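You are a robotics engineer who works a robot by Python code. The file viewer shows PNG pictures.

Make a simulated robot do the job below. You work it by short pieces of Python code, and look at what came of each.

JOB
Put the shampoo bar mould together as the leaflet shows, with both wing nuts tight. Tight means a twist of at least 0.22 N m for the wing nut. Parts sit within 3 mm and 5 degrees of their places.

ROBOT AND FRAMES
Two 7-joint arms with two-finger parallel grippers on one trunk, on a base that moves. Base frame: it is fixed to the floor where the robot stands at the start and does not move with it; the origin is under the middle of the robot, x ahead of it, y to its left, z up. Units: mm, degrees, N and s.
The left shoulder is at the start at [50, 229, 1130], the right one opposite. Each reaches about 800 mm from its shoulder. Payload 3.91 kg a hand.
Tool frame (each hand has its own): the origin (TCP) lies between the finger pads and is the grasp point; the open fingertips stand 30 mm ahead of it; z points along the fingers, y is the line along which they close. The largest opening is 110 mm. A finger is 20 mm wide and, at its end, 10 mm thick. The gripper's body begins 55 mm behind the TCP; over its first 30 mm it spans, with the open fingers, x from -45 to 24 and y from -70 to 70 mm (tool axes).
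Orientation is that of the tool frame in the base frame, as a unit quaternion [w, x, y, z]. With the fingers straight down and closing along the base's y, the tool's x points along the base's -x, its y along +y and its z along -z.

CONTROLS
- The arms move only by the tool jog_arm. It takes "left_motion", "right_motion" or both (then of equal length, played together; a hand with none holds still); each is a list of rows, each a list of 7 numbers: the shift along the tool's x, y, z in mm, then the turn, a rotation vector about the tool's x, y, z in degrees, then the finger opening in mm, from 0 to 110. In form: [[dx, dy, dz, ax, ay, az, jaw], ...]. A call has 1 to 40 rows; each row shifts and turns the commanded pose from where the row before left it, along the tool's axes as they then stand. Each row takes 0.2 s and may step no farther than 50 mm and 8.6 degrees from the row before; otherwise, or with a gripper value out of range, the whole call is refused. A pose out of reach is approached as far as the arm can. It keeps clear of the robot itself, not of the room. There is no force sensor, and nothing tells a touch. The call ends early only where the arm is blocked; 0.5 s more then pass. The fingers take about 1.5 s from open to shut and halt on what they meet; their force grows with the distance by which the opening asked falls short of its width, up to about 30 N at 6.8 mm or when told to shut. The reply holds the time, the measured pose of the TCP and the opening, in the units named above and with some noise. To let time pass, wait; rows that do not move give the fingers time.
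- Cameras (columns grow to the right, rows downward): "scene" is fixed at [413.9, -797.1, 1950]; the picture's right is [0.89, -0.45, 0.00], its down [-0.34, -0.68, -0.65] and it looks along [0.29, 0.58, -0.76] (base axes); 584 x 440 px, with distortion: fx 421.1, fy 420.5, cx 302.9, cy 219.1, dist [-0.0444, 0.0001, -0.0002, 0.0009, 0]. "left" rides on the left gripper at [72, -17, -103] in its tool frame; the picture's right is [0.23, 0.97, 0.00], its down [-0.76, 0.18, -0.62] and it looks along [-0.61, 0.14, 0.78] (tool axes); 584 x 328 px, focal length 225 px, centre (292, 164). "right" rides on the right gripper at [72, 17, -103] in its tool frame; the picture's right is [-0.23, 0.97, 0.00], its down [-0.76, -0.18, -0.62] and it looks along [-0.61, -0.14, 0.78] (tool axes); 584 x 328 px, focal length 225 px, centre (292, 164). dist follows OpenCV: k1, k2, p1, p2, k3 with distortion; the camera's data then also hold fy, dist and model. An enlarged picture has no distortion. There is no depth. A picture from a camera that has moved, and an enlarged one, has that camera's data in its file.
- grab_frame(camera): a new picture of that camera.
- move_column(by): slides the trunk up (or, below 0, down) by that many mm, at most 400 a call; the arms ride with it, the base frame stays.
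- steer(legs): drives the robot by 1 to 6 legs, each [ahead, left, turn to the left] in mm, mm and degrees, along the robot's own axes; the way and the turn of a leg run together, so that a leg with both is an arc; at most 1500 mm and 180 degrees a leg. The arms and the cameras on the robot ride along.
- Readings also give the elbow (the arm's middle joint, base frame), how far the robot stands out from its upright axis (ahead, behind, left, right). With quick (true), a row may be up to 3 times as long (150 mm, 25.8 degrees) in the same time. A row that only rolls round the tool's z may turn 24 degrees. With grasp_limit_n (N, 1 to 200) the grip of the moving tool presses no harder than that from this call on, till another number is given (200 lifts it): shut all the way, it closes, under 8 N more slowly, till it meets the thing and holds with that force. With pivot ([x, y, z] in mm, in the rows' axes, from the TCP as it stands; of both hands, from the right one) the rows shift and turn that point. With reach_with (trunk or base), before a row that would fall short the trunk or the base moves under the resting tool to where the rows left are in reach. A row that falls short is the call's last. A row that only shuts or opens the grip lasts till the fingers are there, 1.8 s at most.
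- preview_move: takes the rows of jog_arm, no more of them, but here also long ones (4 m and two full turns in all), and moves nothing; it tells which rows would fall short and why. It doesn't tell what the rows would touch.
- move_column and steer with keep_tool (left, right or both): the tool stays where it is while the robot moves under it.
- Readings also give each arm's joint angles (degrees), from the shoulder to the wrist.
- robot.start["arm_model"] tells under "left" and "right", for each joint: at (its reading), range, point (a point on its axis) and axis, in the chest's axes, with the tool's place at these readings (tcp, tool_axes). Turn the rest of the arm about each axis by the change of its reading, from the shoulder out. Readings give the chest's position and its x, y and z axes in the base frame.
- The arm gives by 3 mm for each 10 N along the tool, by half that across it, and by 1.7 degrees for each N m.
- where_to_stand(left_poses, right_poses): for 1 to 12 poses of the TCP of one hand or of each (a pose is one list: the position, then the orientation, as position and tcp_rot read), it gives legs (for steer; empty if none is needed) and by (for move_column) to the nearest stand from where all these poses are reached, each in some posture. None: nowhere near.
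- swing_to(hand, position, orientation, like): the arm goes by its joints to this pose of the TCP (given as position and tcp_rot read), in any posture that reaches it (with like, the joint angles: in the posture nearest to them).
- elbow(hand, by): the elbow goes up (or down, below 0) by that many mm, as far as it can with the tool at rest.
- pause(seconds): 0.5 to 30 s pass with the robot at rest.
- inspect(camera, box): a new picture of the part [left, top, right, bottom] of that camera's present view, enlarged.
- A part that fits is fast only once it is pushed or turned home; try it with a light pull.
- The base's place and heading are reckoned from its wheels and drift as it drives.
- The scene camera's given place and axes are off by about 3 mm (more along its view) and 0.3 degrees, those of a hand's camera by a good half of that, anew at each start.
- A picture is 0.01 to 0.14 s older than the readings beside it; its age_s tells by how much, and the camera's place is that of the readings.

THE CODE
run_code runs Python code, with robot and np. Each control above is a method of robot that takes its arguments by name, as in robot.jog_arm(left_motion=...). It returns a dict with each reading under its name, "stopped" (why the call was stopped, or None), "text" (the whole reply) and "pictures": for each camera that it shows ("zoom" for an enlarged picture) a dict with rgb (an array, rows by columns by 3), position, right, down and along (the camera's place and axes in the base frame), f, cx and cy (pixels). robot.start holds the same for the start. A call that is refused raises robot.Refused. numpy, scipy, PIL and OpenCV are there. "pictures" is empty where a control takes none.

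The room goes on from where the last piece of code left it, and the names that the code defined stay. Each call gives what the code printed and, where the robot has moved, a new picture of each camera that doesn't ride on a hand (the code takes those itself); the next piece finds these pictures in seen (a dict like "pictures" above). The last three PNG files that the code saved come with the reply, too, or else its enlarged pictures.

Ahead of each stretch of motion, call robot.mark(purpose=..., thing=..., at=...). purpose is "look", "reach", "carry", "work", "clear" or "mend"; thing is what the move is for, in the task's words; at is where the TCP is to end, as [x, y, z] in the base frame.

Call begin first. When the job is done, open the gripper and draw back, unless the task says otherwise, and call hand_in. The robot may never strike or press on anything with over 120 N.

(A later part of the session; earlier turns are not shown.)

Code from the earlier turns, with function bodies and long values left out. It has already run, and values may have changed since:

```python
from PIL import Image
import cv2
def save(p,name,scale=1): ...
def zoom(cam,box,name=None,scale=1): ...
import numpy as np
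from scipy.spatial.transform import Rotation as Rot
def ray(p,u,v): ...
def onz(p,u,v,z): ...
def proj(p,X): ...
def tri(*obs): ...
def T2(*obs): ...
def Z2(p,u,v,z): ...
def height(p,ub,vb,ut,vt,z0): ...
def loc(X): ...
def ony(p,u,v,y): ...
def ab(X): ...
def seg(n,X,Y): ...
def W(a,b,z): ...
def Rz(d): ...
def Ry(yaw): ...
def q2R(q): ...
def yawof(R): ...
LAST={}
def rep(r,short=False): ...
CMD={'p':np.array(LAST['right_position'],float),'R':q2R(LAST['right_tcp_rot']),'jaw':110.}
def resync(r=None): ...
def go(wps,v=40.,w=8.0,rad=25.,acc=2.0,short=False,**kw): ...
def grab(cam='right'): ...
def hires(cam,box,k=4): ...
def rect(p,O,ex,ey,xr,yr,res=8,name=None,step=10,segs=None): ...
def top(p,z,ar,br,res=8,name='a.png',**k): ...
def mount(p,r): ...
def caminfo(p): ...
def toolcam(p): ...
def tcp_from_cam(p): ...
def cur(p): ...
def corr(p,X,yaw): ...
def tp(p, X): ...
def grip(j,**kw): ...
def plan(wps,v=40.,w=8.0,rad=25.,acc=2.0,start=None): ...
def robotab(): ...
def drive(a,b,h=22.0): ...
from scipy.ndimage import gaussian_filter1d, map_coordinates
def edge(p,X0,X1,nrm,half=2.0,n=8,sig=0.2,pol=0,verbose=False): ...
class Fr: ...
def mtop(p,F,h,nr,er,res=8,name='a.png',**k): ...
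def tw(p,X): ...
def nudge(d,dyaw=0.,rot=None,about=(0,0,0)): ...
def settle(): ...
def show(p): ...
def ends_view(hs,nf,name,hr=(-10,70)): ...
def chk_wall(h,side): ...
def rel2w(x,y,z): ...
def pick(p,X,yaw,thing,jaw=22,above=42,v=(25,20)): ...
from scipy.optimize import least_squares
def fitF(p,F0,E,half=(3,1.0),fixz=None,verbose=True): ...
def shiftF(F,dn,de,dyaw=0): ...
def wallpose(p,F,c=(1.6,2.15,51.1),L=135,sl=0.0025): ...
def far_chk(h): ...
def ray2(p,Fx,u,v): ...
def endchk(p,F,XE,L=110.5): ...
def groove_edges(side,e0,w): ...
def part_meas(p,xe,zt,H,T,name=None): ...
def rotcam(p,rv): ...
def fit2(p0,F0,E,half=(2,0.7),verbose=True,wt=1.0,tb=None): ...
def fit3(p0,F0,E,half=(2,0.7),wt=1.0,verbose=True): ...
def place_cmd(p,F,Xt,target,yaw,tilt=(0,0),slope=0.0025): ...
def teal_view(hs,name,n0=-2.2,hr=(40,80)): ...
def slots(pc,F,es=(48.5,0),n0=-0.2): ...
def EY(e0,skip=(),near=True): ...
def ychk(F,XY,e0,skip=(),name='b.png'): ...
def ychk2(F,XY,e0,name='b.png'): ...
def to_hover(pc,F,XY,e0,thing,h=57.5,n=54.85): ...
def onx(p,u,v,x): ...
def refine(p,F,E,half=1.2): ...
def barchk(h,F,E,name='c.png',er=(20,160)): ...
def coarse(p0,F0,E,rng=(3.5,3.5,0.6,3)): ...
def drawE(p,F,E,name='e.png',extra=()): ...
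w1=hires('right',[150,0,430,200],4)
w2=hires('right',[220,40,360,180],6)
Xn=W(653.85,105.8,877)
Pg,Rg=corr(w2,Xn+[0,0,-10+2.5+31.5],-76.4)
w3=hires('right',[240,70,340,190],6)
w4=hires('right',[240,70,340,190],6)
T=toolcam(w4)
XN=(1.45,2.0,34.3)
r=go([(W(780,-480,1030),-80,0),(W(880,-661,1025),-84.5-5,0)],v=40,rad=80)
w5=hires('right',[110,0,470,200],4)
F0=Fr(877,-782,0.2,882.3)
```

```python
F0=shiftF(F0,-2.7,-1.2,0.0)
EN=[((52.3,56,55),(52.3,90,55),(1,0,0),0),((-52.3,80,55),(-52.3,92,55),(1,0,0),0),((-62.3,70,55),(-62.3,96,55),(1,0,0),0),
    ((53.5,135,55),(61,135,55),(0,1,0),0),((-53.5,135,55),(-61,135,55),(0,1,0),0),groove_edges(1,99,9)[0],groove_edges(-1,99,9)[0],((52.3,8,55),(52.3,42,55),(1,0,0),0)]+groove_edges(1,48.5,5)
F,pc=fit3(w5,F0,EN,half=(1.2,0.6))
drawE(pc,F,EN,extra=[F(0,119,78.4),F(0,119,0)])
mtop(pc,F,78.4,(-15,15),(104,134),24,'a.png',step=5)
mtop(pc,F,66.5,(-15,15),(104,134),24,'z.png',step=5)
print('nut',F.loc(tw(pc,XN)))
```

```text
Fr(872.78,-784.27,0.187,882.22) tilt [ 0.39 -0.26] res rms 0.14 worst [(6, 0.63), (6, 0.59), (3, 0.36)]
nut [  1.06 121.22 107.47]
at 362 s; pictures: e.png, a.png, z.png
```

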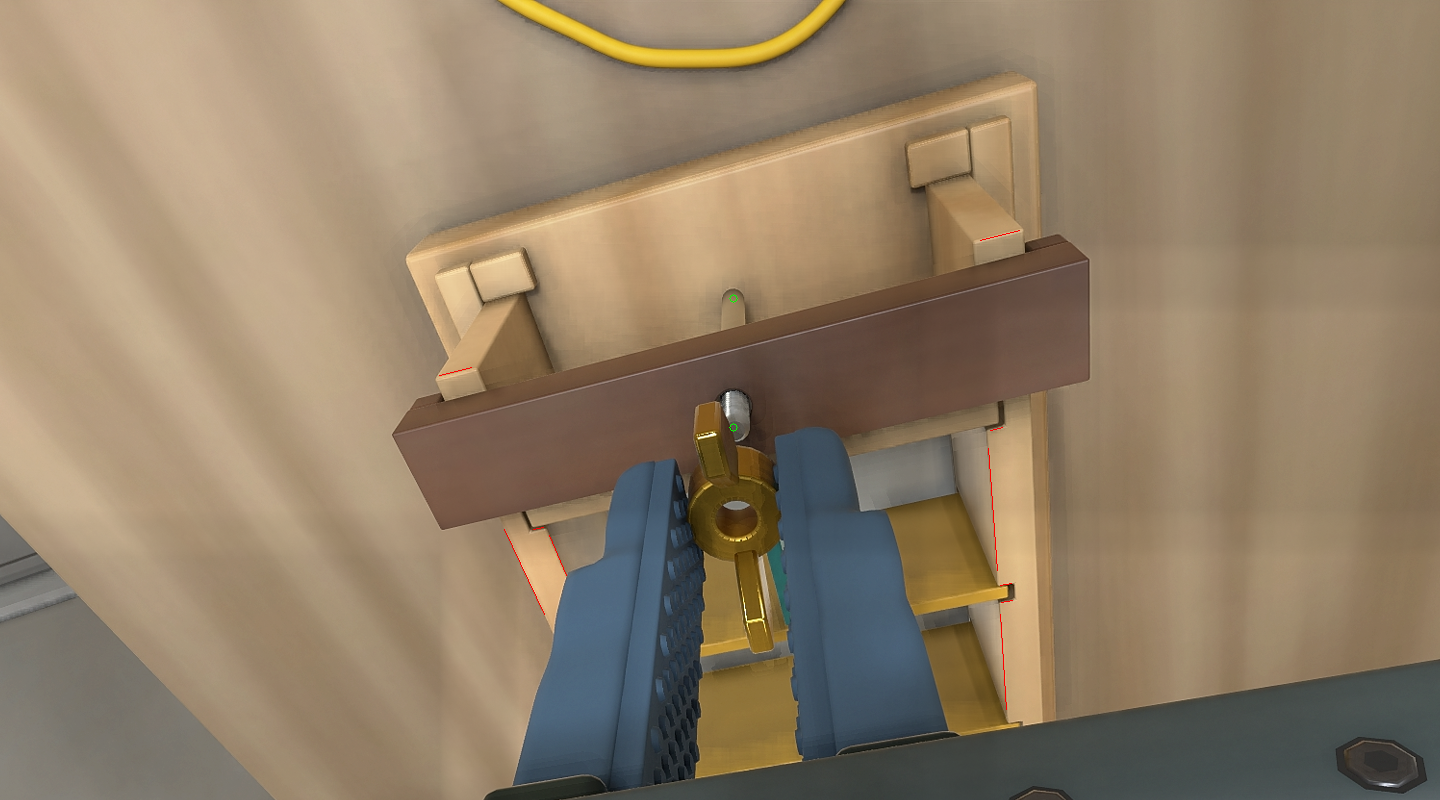

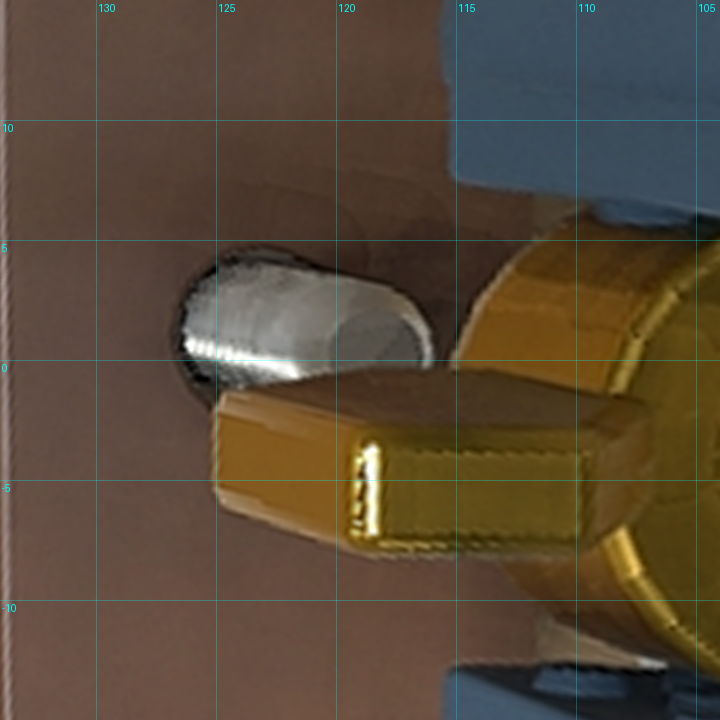

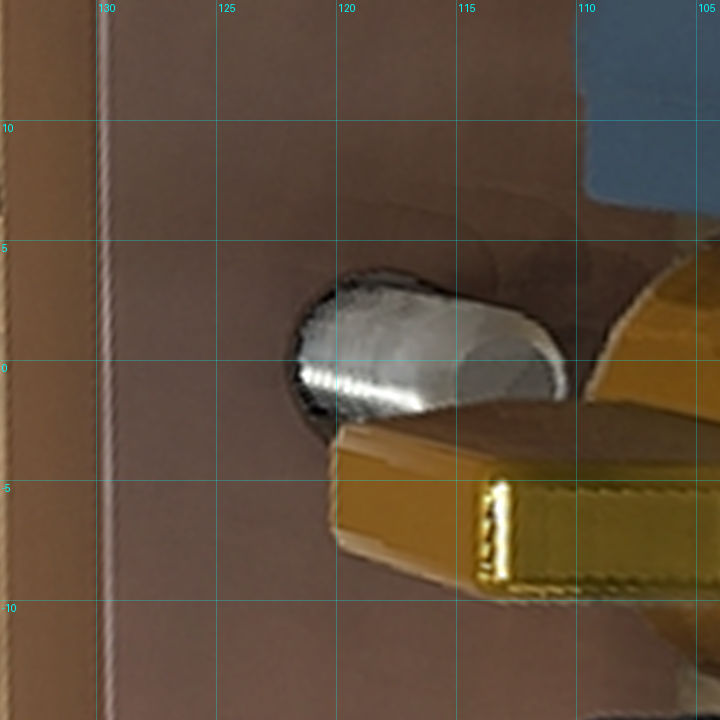

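```python
d=F(0,118.3,81.5)-tw(pc,XN); print(F.loc(F(0,0,0)+d))
P,R=nudge(d,0.0)
r=go([(P,R,0)],v=9,short=True)
settle()
w6=hires('right',[110,0,470,200],4)
EN2=[((52.3,56,55),(52.3,90,55),(1,0,0),0),((-52.3,80,55),(-52.3,92,55),(1,0,0),0),((-62.3,72,55),(-62.3,96,55),(1,0,0),0),
    ((53.5,135,55),(61,135,55),(0,1,0),0),((-53.5,135,55),(-61,135,55),(0,1,0),0),groove_edges(1,99,9)[0],groove_edges(-1,99,9)[0],((52.3,25,55),(52.3,42,55),(1,0,0),0)]+groove_edges(1,48.5,5)
Fa,pca=fit3(w5,F,EN2,half=(1.2,0.6))
print('stud in this fit',Fa.loc(onz(pca,*proj(pc,np.array([F(0,118.3,78.4)]))[0],Fa.z+78.4)))
F0=coarse(w6,F,EN2,rng=(2,2,0.4,1.5))
F6,pc6=fit3(w6,F0,EN2,half=(1.2,0.6))
drawE(pc6,F6,EN2,extra=[F6(0,118.3,0)])
print('nut',F6.loc(tw(pc6,XN))); show(w6)
I=Image.new('RGB',(1200,900))
mtop(pca,Fa,66.5,(-75,75),(90,190),6,'p1.png');mtop(pc6,F6,66.5,(-75,75),(90,190),6,'p2.png')
I.paste(Image.open('p1.png'),(0,0));I.paste(Image.open('p2.png'),(600,0));I.save('a.png')
```

```text
[ -1.06  -2.92 -25.97]
t 363.3 stop None | R ab [ 871.22 -668.22  997.6 ] yaw -90.40 tilt(a,b) 0.13 -0.19 jaw 15.0
   cmd [ 878.95 -663.92  999.03] err [-7.74 -4.3  -1.43]
Fr(873.12,-784.38,0.352,882.17) tilt [ 0.36 -0.24] res rms 0.12 worst [(3, 0.45), (3, 0.44), (1, -0.22)]
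stud in this fit [  0.09 118.46  78.4 ]
Fr(873.57,-784.63,0.392,882.91) tilt [ 0.35 -0.23] res rms 0.12 worst [(3, 0.48), (3, 0.47), (1, -0.29)]
nut [ -0.19 118.63  81.7 ]
cam G [ 873.72 -666.11  998.52] yaw -90.45 tilt a -0.04 b -0.17 minus cmd [-5.23 -2.19 -0.51]
at 364 s; pictures: scene, p1.png, p2.png, a.png
```

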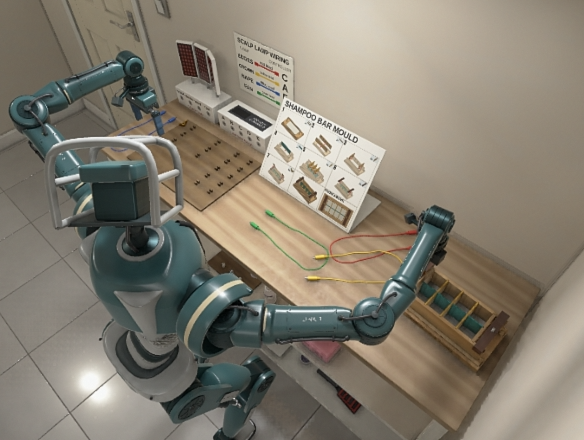

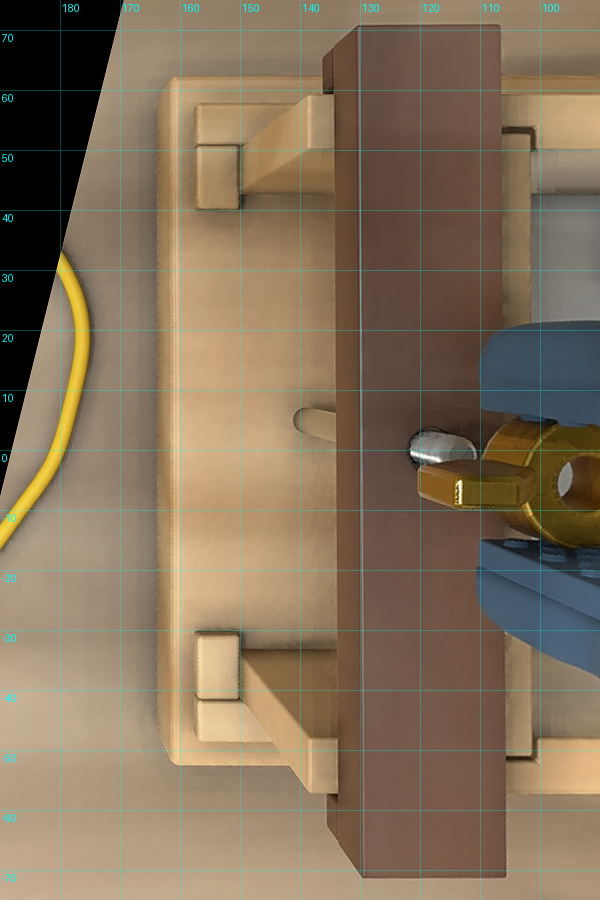

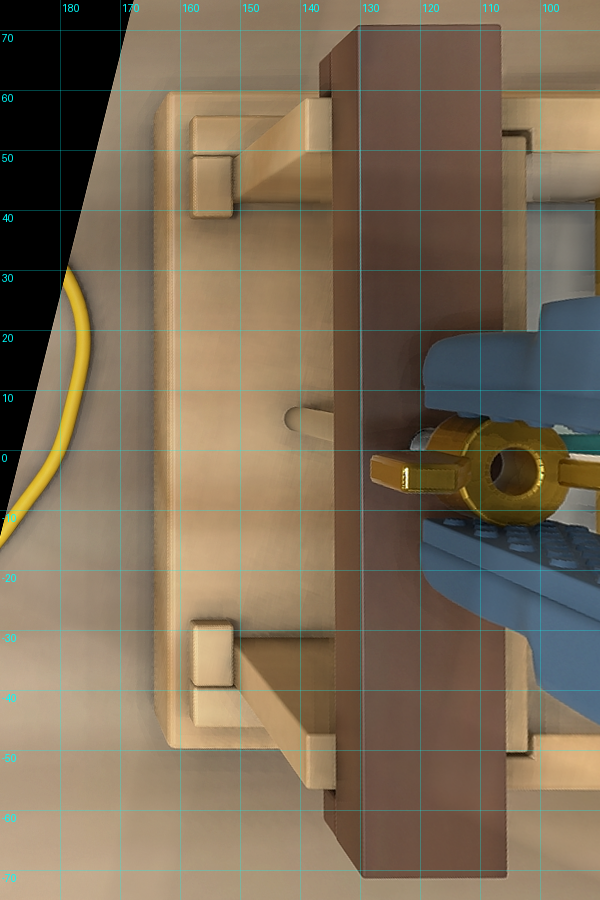

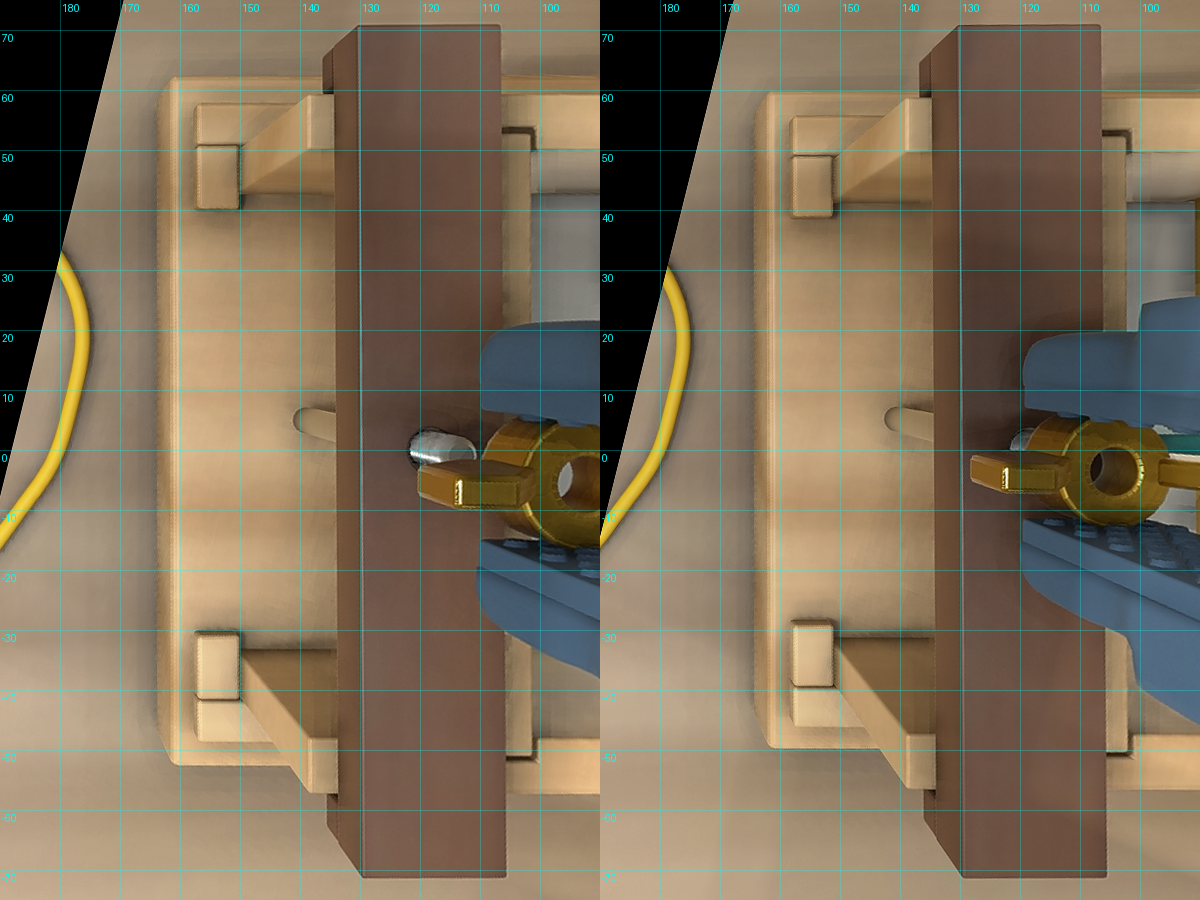

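```python
F=F6
P,R=nudge(0.25*F.n-0.15*F.e+np.array([0,0,-7.2]),0.0)
r=go([(P,R,0)],v=2.0,short=True)
settle()
def meas(E=None,box=[110,0,470,200],Fx=None,co=True):
    global F
    p=hires('right',box,4); E=E or EN2
    F0=coarse(p,Fx or F,E,rng=(2.5,2.5,0.5,2.0)) if co else (Fx or F)
    F,pc=fit3(p,F0,E,half=(1.2,0.6)); show(p)
    print('nut(if held as before)',F.loc(tw(pc,XN)),'G',F.loc(cur(pc)[0]),'relyaw %.2f'%(yawof(cur(pc)[1])-F.yaw))
    return p,pc
def nutview(p,name,z=24.3): return rect(toolcam(p),np.array([0,0,z]),np.array([0,1.,0]),np.array([1.,0,0]),(-24,28),(-30,26),14,name,step=5)
w7,pc7=meas()
w7z=hires('right',[240,70,340,190],6); nutview(w7z,'z.png')
```

```text
t 365.1 stop None | R ab [ 870.85 -667.53  990.4 ] yaw -90.40 tilt(a,b) 0.13 -0.19 jaw 15.0
   cmd [ 879.21 -664.07  991.83] err [-8.36 -3.46 -1.43]
Fr(873.92,-784.97,0.256,882.69) tilt [ 0.3  -0.28] res rms 0.11 worst [(1, -0.35), (3, 0.3), (3, 0.28)]
cam G [ 874.07 -666.45  991.21] yaw -90.47 tilt a 0.00 b -0.17 minus cmd [-5.13 -2.38 -0.62]
nut(if held as before) [ -0.31 118.52  74.64] G [  0.16 118.03 108.95] relyaw -90.72
at 366 s; pictures: scene, z.png
```

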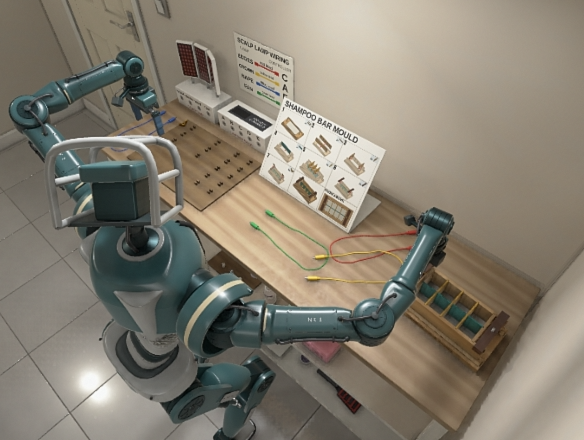

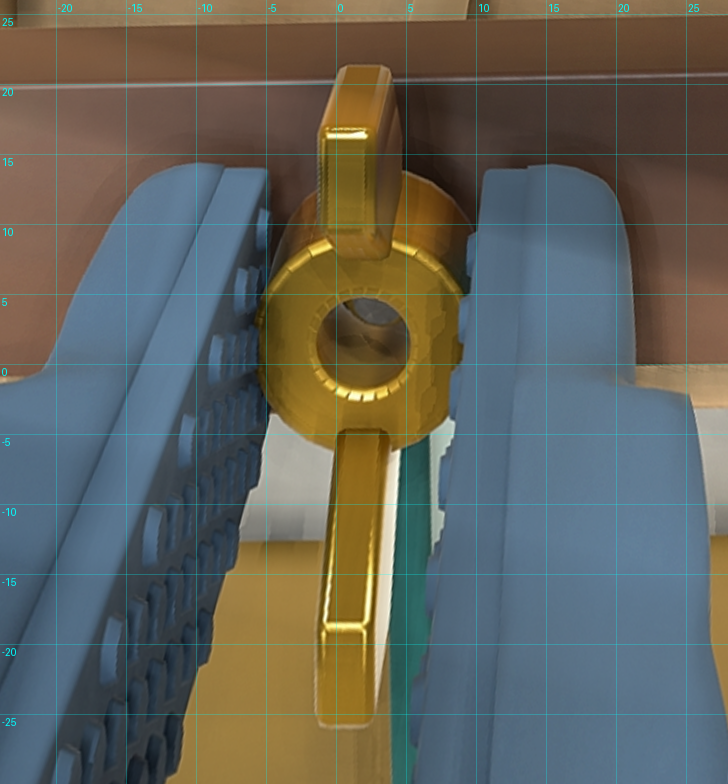

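```python
P=CMD['p']+[0,0,-2.5]
robot.mark(purpose='work',thing='first wing nut',at=(P+[0,0,-6]).tolist())
r=go([(P,None,0)],v=1.5,short=True)
settle()
w8,pc8_=meas()
w8z=hires('right',[240,70,340,190],6); nutview(w8z,'z.png')
```

```text
t 366.5 stop None | R ab [ 870.43 -666.71  988.4 ] yaw -90.40 tilt(a,b) 0.22 -0.13 jaw 15.0
   cmd [ 879.21 -664.07  989.33] err [-8.78 -2.65 -0.93]
Fr(872.53,-784.00,0.295,882.05) tilt [ 0.29 -0.27] res rms 0.11 worst [(1, -0.32), (3, 0.34), (3, 0.33)]
cam G [ 872.88 -665.38  988.36] yaw -90.47 tilt a -0.04 b -0.13 minus cmd [-6.32 -1.31 -0.97]
nut(if held as before) [ -0.06 118.68  72.42] G [  0.44 118.16 106.72] relyaw -90.76
at 367 s; pictures: scene, z.png
```

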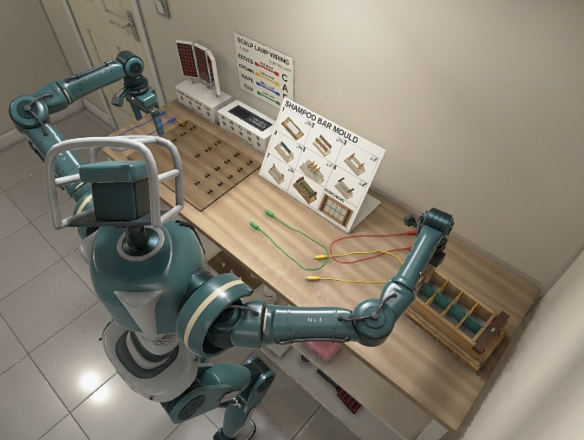

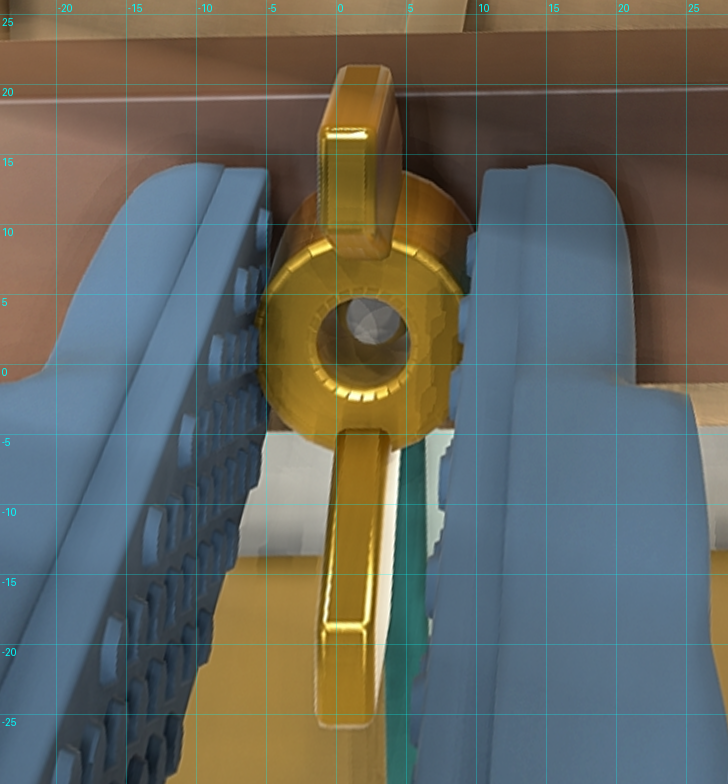

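```python
P=CMD['p']+[0,0,-2.5]
r=go([(P,None,0)],v=1.5,short=True)
settle()
w9,pc9_=meas()
w9z=hires('right',[240,70,340,190],6); nutview(w9z,'z.png')
```

```text
t 367.9 stop None | R ab [ 870.87 -666.68  987.8 ] yaw -90.40 tilt(a,b) 0.13 -0.19 jaw 15.0
   cmd [ 879.21 -664.07  986.83] err [-8.33 -2.61  0.97]
Fr(873.26,-784.00,0.298,883.08) tilt [ 0.33 -0.25] res rms 0.12 worst [(1, -0.32), (3, 0.39), (7, -0.44)]
cam G [ 873.98 -665.23  988.11] yaw -90.54 tilt a 0.02 b -0.17 minus cmd [-5.23 -1.16  1.28]
nut(if held as before) [  0.27 118.83  71.13] G [  0.74 118.33 105.43] relyaw -90.83
at 368 s; pictures: scene, z.png
```

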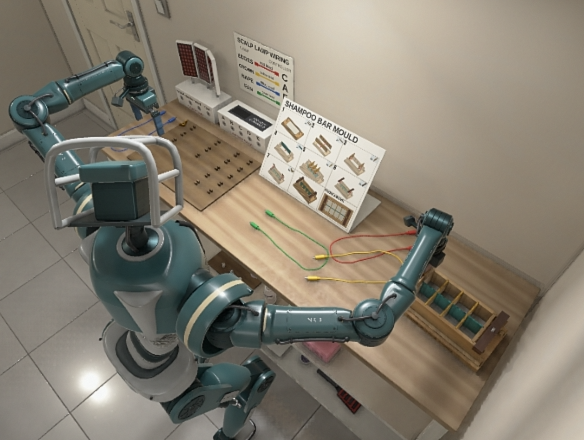

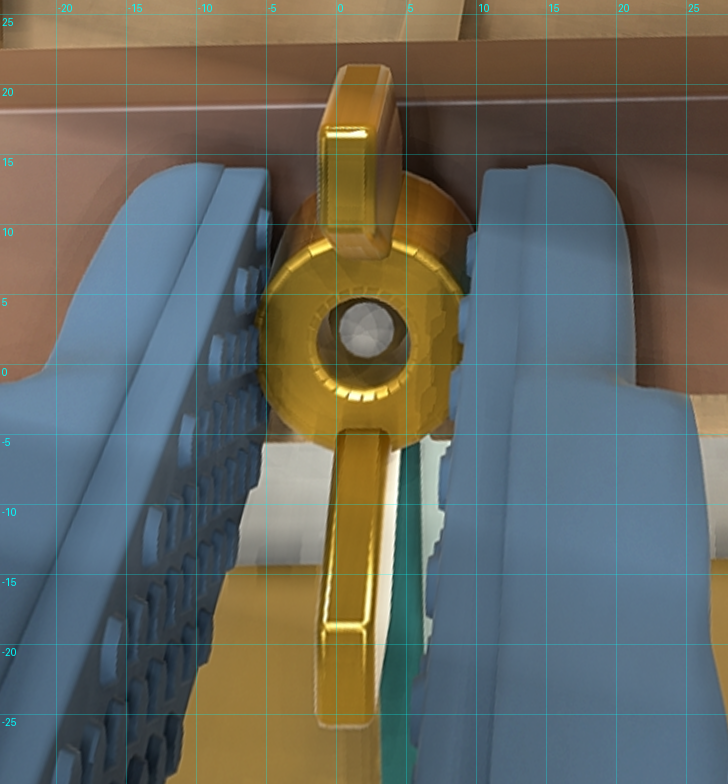

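```python
def prof(deg,vmax=23.5):
    n=3
    while True:
        w=np.minimum(np.minimum(np.arange(n)+0.7,np.arange(n)[::-1]+0.7),2.0); w=w/w.sum()
        if abs(deg)*w.max()<=vmax: return w
        n+=1
def rollrows(deg,dz,jaw,vmax=23.5,piv=(0,0),dxy=(0,0,0)):
    """rows for a roll about the tool's z through piv (tool axes), sinking dz; dxy is an added shift in the base frame"""
    w=prof(deg,vmax); rows=[]; p=CMD['p'].copy(); R=CMD['R'].copy(); pv=np.array([piv[0],piv[1],0.])
    for k in w:
        Q=Rot.from_rotvec([0,0,deg*k],degrees=True).as_matrix()
        s=pv-Q@pv+np.array([0,0,dz*k])+R.T@np.array(dxy,float)*k
        rows.append([float(s[0]),float(s[1]),float(s[2]),0.,0.,float(deg*k),float(jaw)]); p=p+R@s; R=R@Q
    return rows,dict(p=p,R=R,jaw=float(jaw))
def roll(deg,dz,jaw,vmax=23.5,piv=(0,0),dxy=(0,0,0),**kw):
    rows,end=rollrows(deg,dz,jaw,vmax,piv,dxy)
    pv=robot.preview_move(right_motion=rows); assert 'every row is in reach' in pv['text'],pv['text']
    r=robot.jog_arm(right_motion=rows,**kw); CMD.update(end); rep(r,True)
    Ra=Rot.from_quat(np.roll(r['right_tcp_rot'],-1)).as_matrix()
    print('   j',r['right_joint angles'],'lag yaw %.2f'%((yawof(Ra)-yawof(CMD['R'])+180)%360-180),'err',ab(np.array(r['right_position'])-CMD['p']))
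    return r
print(LAST['right_joint angles'])
r=roll(180,0.6,0,vmax=14,piv=(0.75,0))
settle()
w10=hires('right',[110,0,470,200],4); Image.fromarray(w10['rgb']).save('e.png')
w10z=hires('right',[240,70,340,190],6); nutview(w10z,'z.png')
mtop(w10,F,55,(-80,80),(20,170),6,'a.png')
```

```text
[89.5, 53.1, -79.9, 62.1, -94.9, 98.4, -75.5]
t 371.8 stop None | R ab [ 871.53 -664.79  986.1 ] yaw 89.44 tilt(a,b) 0.10 0.06 jaw 15.0
   j [87.1, 52.8, -75.8, 62.4, -97.2, 99.6, 104.7] lag yaw -1.06 err [-7.66 -2.22 -0.13]
at 372 s; pictures: scene, e.png, z.png, a.png
```

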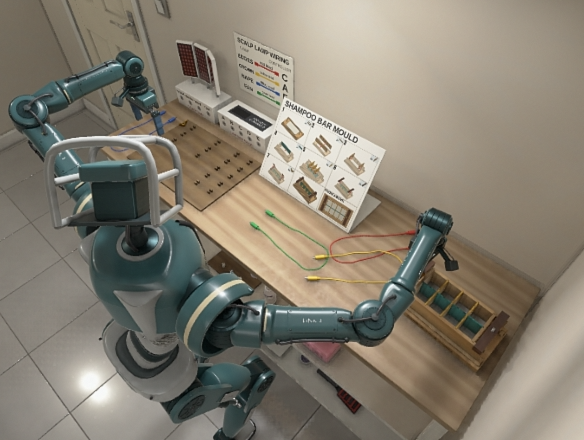

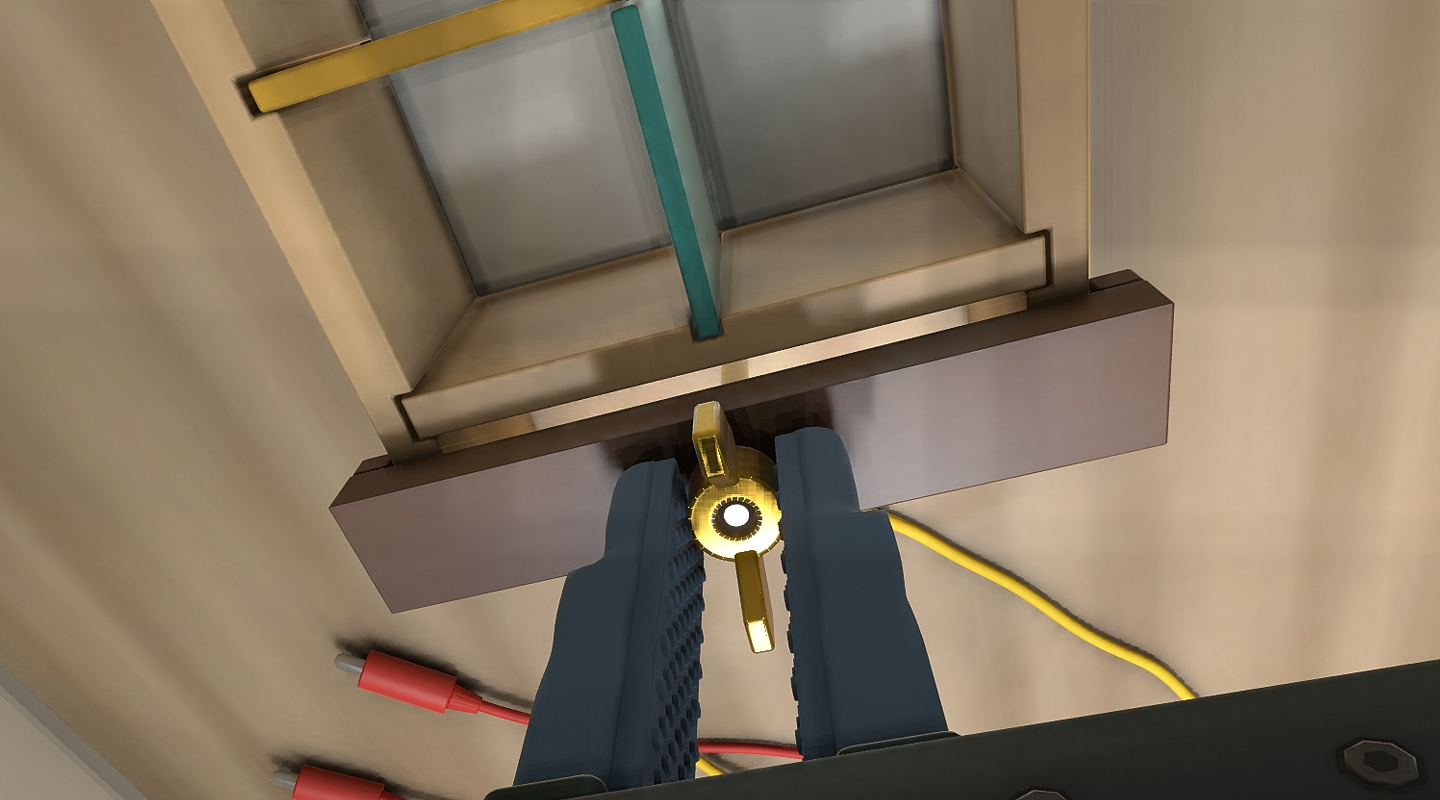

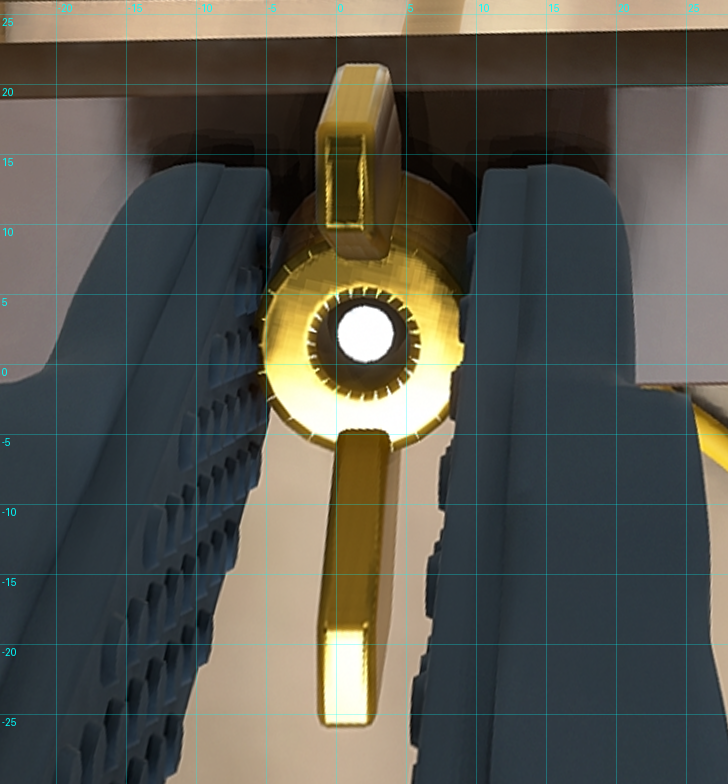

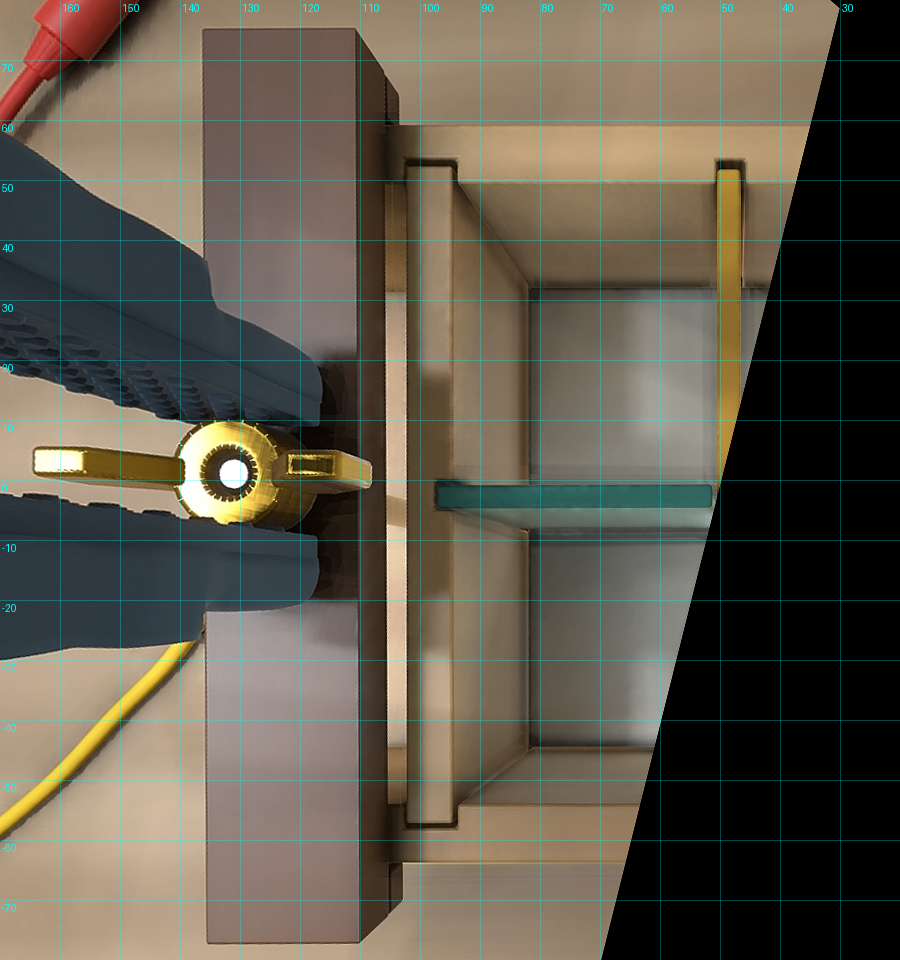

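```python
EM=[((52.3,54,55),(52.3,90,55),(1,0,0),0),((62.1,40,55),(62.1,100,55),(1,0,0),0),((-52.3,66,55),(-52.3,90,55),(1,0,0),0),((-62.1,68,55),(-62.1,100,55),(1,0,0),0)]+groove_edges(1,48.5,5)+groove_edges(1,99,9)+groove_edges(-1,99,9)
F0=shiftF(F,-2.3,-0.6,0.1)
F10,pc10=fit3(w10,F0,EM,half=(1.2,0.6)); drawE(pc10,F10,EM)
print('nut',F10.loc(tw(pc10,XN)),'G',F10.loc(cur(pc10)[0]),'relyaw',yawof(cur(pc10)[1])-F10.yaw)
# stud tip disc and bore centre in the tool plane
def disc(p,c0,r,z=24.3,hw=0.5):
    T=toolcam(p); g=p['rgb'].astype(np.float32); g=cv2.GaussianBlur(g,(0,0),0.8)
    th=np.radians(np.arange(0,360,6)); c=np.array(c0,float)
    for it in range(3):
        rs=np.linspace(r-hw,r+hw,41); X=np.stack([c[0]+rs[None]*np.cos(th)[:,None],c[1]+rs[None]*np.sin(th)[:,None],np.full((len(th),41),z)],-1)
        uv=proj(T,X.reshape(-1,3))-0.5
        v=np.stack([map_coordinates(g[...,k],[uv[:,1],uv[:,0]],order=1) for k in range(3)],-1).reshape(len(th),41,3)
        gr=np.linalg.norm(np.gradient(v,axis=1),axis=2); k=gr.argmax(1); pts=X[np.arange(len(th)),k,:2]
        s=least_squares(lambda q:np.hypot(pts[:,0]-q[0],pts[:,1]-q[1])-q[2],[*c,r],loss='cauchy',f_scale=0.05); c=s.x[:2]; r=s.x[2]
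    return np.round(s.x,2)
print(disc(w9z,(2.5,2.1),2.0),disc(w10z,(2.15,2.05),2.0))
print('bore',disc(w4,(1.5,1.9),3.4,hw=0.3),disc(w9z,(1.5,1.9),3.4,hw=0.3),'chamfer',disc(w4,(1.5,1.9),4.0,hw=0.3),disc(w10z,(1.5,1.9),4.0,hw=0.3))
```

```text
Fr(869.88,-784.91,0.362,881.74) tilt [-0.38  0.16] res rms 0.10 worst [(9, -0.5), (9, -0.43), (8, 0.31)]
nut [  0.59 118.75  70.28] G [  0.45 119.56 104.59] relyaw 89.01533201938194
[2.44 2.18 1.95] [2.14 2.11 1.98]
bore [1.16 1.87 3.6 ] [1.4  1.95 3.35] chamfer [1.44 2.09 3.97] [1.45 2.02 4.02]
at 372 s; pictures: e.png
```

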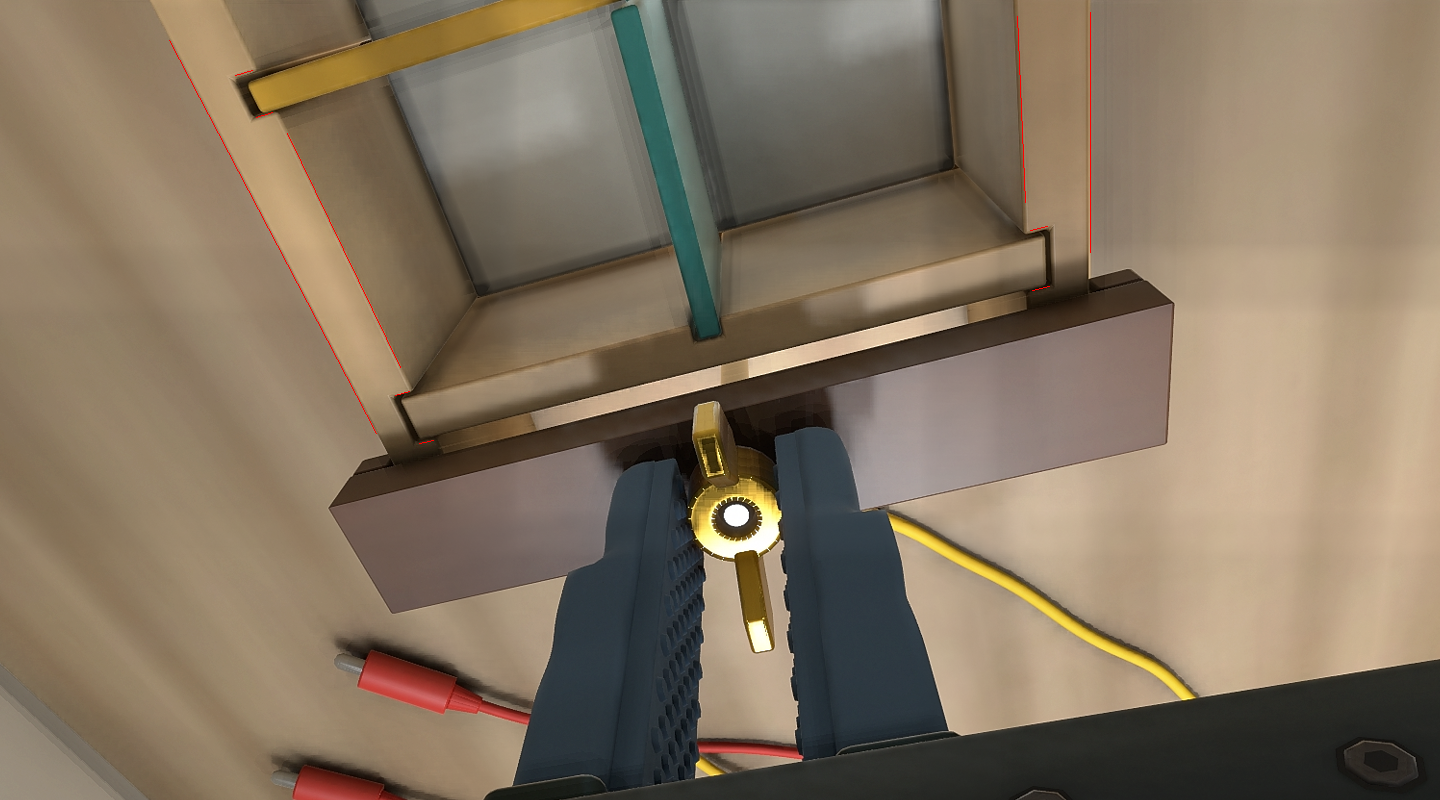

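```python
def cycle(back,fwd,dzb,dzf,dxy=(0,0,0),opn=49,vf=23.5,**kw):
    keep=dict(CMD); rows=[[0,0,0,0,0,0,float(opn)]]
    rb,e1=rollrows(-back,dzb,opn,dxy=dxy); rb[-1][6]=32.; rows+=rb+[[0,0,0,0,0,0,0.]]
    CMD.update(e1); end=dict(e1); end['jaw']=0.
    if fwd:
        rf,end=rollrows(fwd,dzf,0,vmax=vf); rows+=rf
    CMD.update(keep)
    pv=robot.preview_move(right_motion=rows); assert 'every row is in reach' in pv['text'],pv['text']
    r=robot.jog_arm(right_motion=rows,**kw); CMD.update(end); rep(r,True); lag(r); return r
def lag(r):
    Ra=Rot.from_quat(np.roll(r['right_tcp_rot'],-1)).as_matrix(); l=(yawof(Ra)-yawof(CMD['R'])+180)%360-180
    print('   j',r['right_joint angles'],'lag yaw %.2f'%l,'err',ab(np.array(r['right_position'])-CMD['p'])); return l
F=F10
r=cycle(180,180,-0.8,0.8,dxy=-0.75*F.e,vf=20)
def chk(E,name='z.png',c=None):
    global F
    p=hires('right',[130,0,410,150],4); F0=coarse(p,F,E,rng=(2.5,2.5,0.5,2.0)); F,pc=fit3(p,F0,E,half=(1.2,0.6))
    print('G',F.loc(cur(pc)[0]),'relyaw %.2f'%(yawof(cur(pc)[1])-F.yaw))
    q=hires('right',[250,80,335,180],6); nutview(q,name); return p,pc,q
x1,xc1,xz1=chk(EM)
```

```text
t 378.5 stop None | R ab [ 870.52 -665.68  984.6 ] yaw 89.03 tilt(a,b) 0.06 -0.10 jaw 15.0
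   j [88.6, 53.0, -78.1, 62.4, -95.9, 99.0, 105.1] lag yaw -1.47 err [-8.68 -2.36 -1.63]
Fr(868.63,-785.43,0.039,881.89) tilt [-0.39  0.14] res rms 0.16 worst [(3, 0.58), (9, -0.43), (0, 0.21)]
G [  0.54 118.92 104.02] relyaw 89.15
at 379 s; pictures: scene, z.png
```

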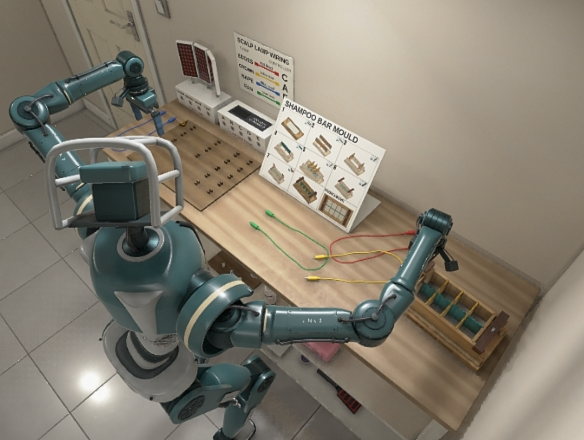

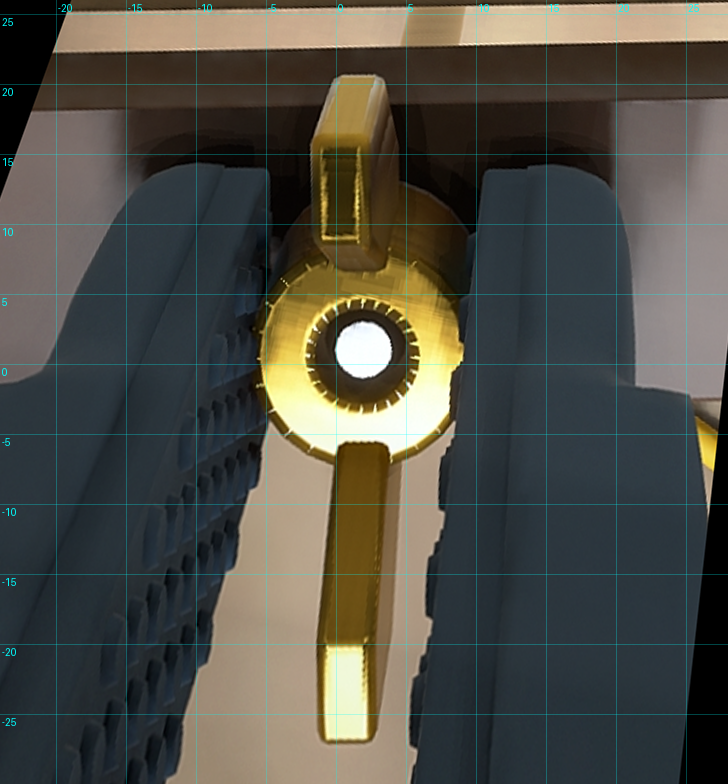

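```python
def tipoff(q,c0=(0.6,1.9),d0=0.4):
    b=disc(q,c0,4.0,hw=0.35); t=disc(q,(b[0]+d0,b[1]+0.05),1.97,hw=0.45); print('bore',b,'tip',t,'tip below hub top %.2f'%((t[0]-b[0])/0.555)); return b,t
tipoff(w10z,(1.45,2.0),0.7); tipoff(xz1)
def prof1(p,y0,y1,x0,x1,z=24.3):
    T=toolcam(p); xs=np.arange(x0,x1,0.05); ys=np.linspace(y0,y1,15)
    X=np.stack([np.broadcast_to(xs[:,None],(len(xs),15)),np.broadcast_to(ys[None],(len(xs),15)),np.full((len(xs),15),z)],-1)
    uv=proj(T,X.reshape(-1,3))-0.5; v=map_coordinates(p['rgb'].astype(np.float32).mean(2),[uv[:,1],uv[:,0]],order=1).reshape(len(xs),15).mean(1)
    return xs,v
I=Image.new('RGB',(1500,1000))
for i,p in enumerate((w9,w10)):
    rect(toolcam(p),np.array([0,0,24.3]),np.array([0,1.,0]),np.array([1.,0,0]),(-35,40),(-10,27),20,'p1.png',step=1000)
    I.paste(Image.open('p1.png').crop((0,0,1500,740)).resize((1500,500)),(0,500*i))
I.save('a.png')
for p in (w9,w10):
    for (y0,y1) in ((-28,-24),(28,32)):
        xs,v=prof1(p,y0,y1,-8,26); g=np.abs(np.gradient(cv2.GaussianBlur(v[:,None],(0,0),2)[:,0]))
        from scipy.signal import find_peaks
        k,_=find_peaks(g,height=0.7,distance=5); print([(round(xs[i],2),round(float(g[i]),1)) for i in k])
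```

```text
bore [1.45 2.02 4.02] tip [2.14 2.11 1.98] tip below hub top 1.24
bore [0.55 1.91 4.05] tip [1.02 1.97 2.  ] tip below hub top 0.85
[(np.float64(-1.85), 1.3), (np.float64(17.8), 4.1), (np.float64(18.15), 5.8), (np.float64(22.25), 1.3), (np.float64(22.55), 1.6)]
[(np.float64(-5.2), 2.7), (np.float64(-4.9), 1.1), (np.float64(-4.5), 1.1), (np.float64(-3.85), 0.8), (np.float64(-2.15), 4.2), (np.float64(18.9), 6.6), (np.float64(19.2), 6.2), (np.float64(19.6), 0.8), (np.float64(23.45), 4.8)]
[(np.float64(-2.8), 0.9), (np.float64(-2.3), 1.0), (np.float64(-1.6), 3.4), (np.float64(18.45), 0.8), (np.float64(18.8), 12.1), (np.float64(19.15), 1.1), (np.float64(22.5), 1.8), (np.float64(22.85), 10.8), (np.float64(23.25), 0.8), (np.float64(25.8), 7.4)]
[(np.float64(-7.5), 1.3), (np.float64(-6.45), 0.8), (np.float64(-4.75), 1.6), (np.float64(-3.95), 1.8), (np.float64(-1.85), 1.1), (np.float64(-1.5), 12.3), (np.float64(-1.2), 10.0), (np.float64(19.9), 14.9), (np.float64(20.2), 1.9), (np.float64(23.55), 1.9), (np.float64(23.95), 28.5), (np.float64(24.3), 2.0)]
at 379 s; pictures: p1.png, a.png
```

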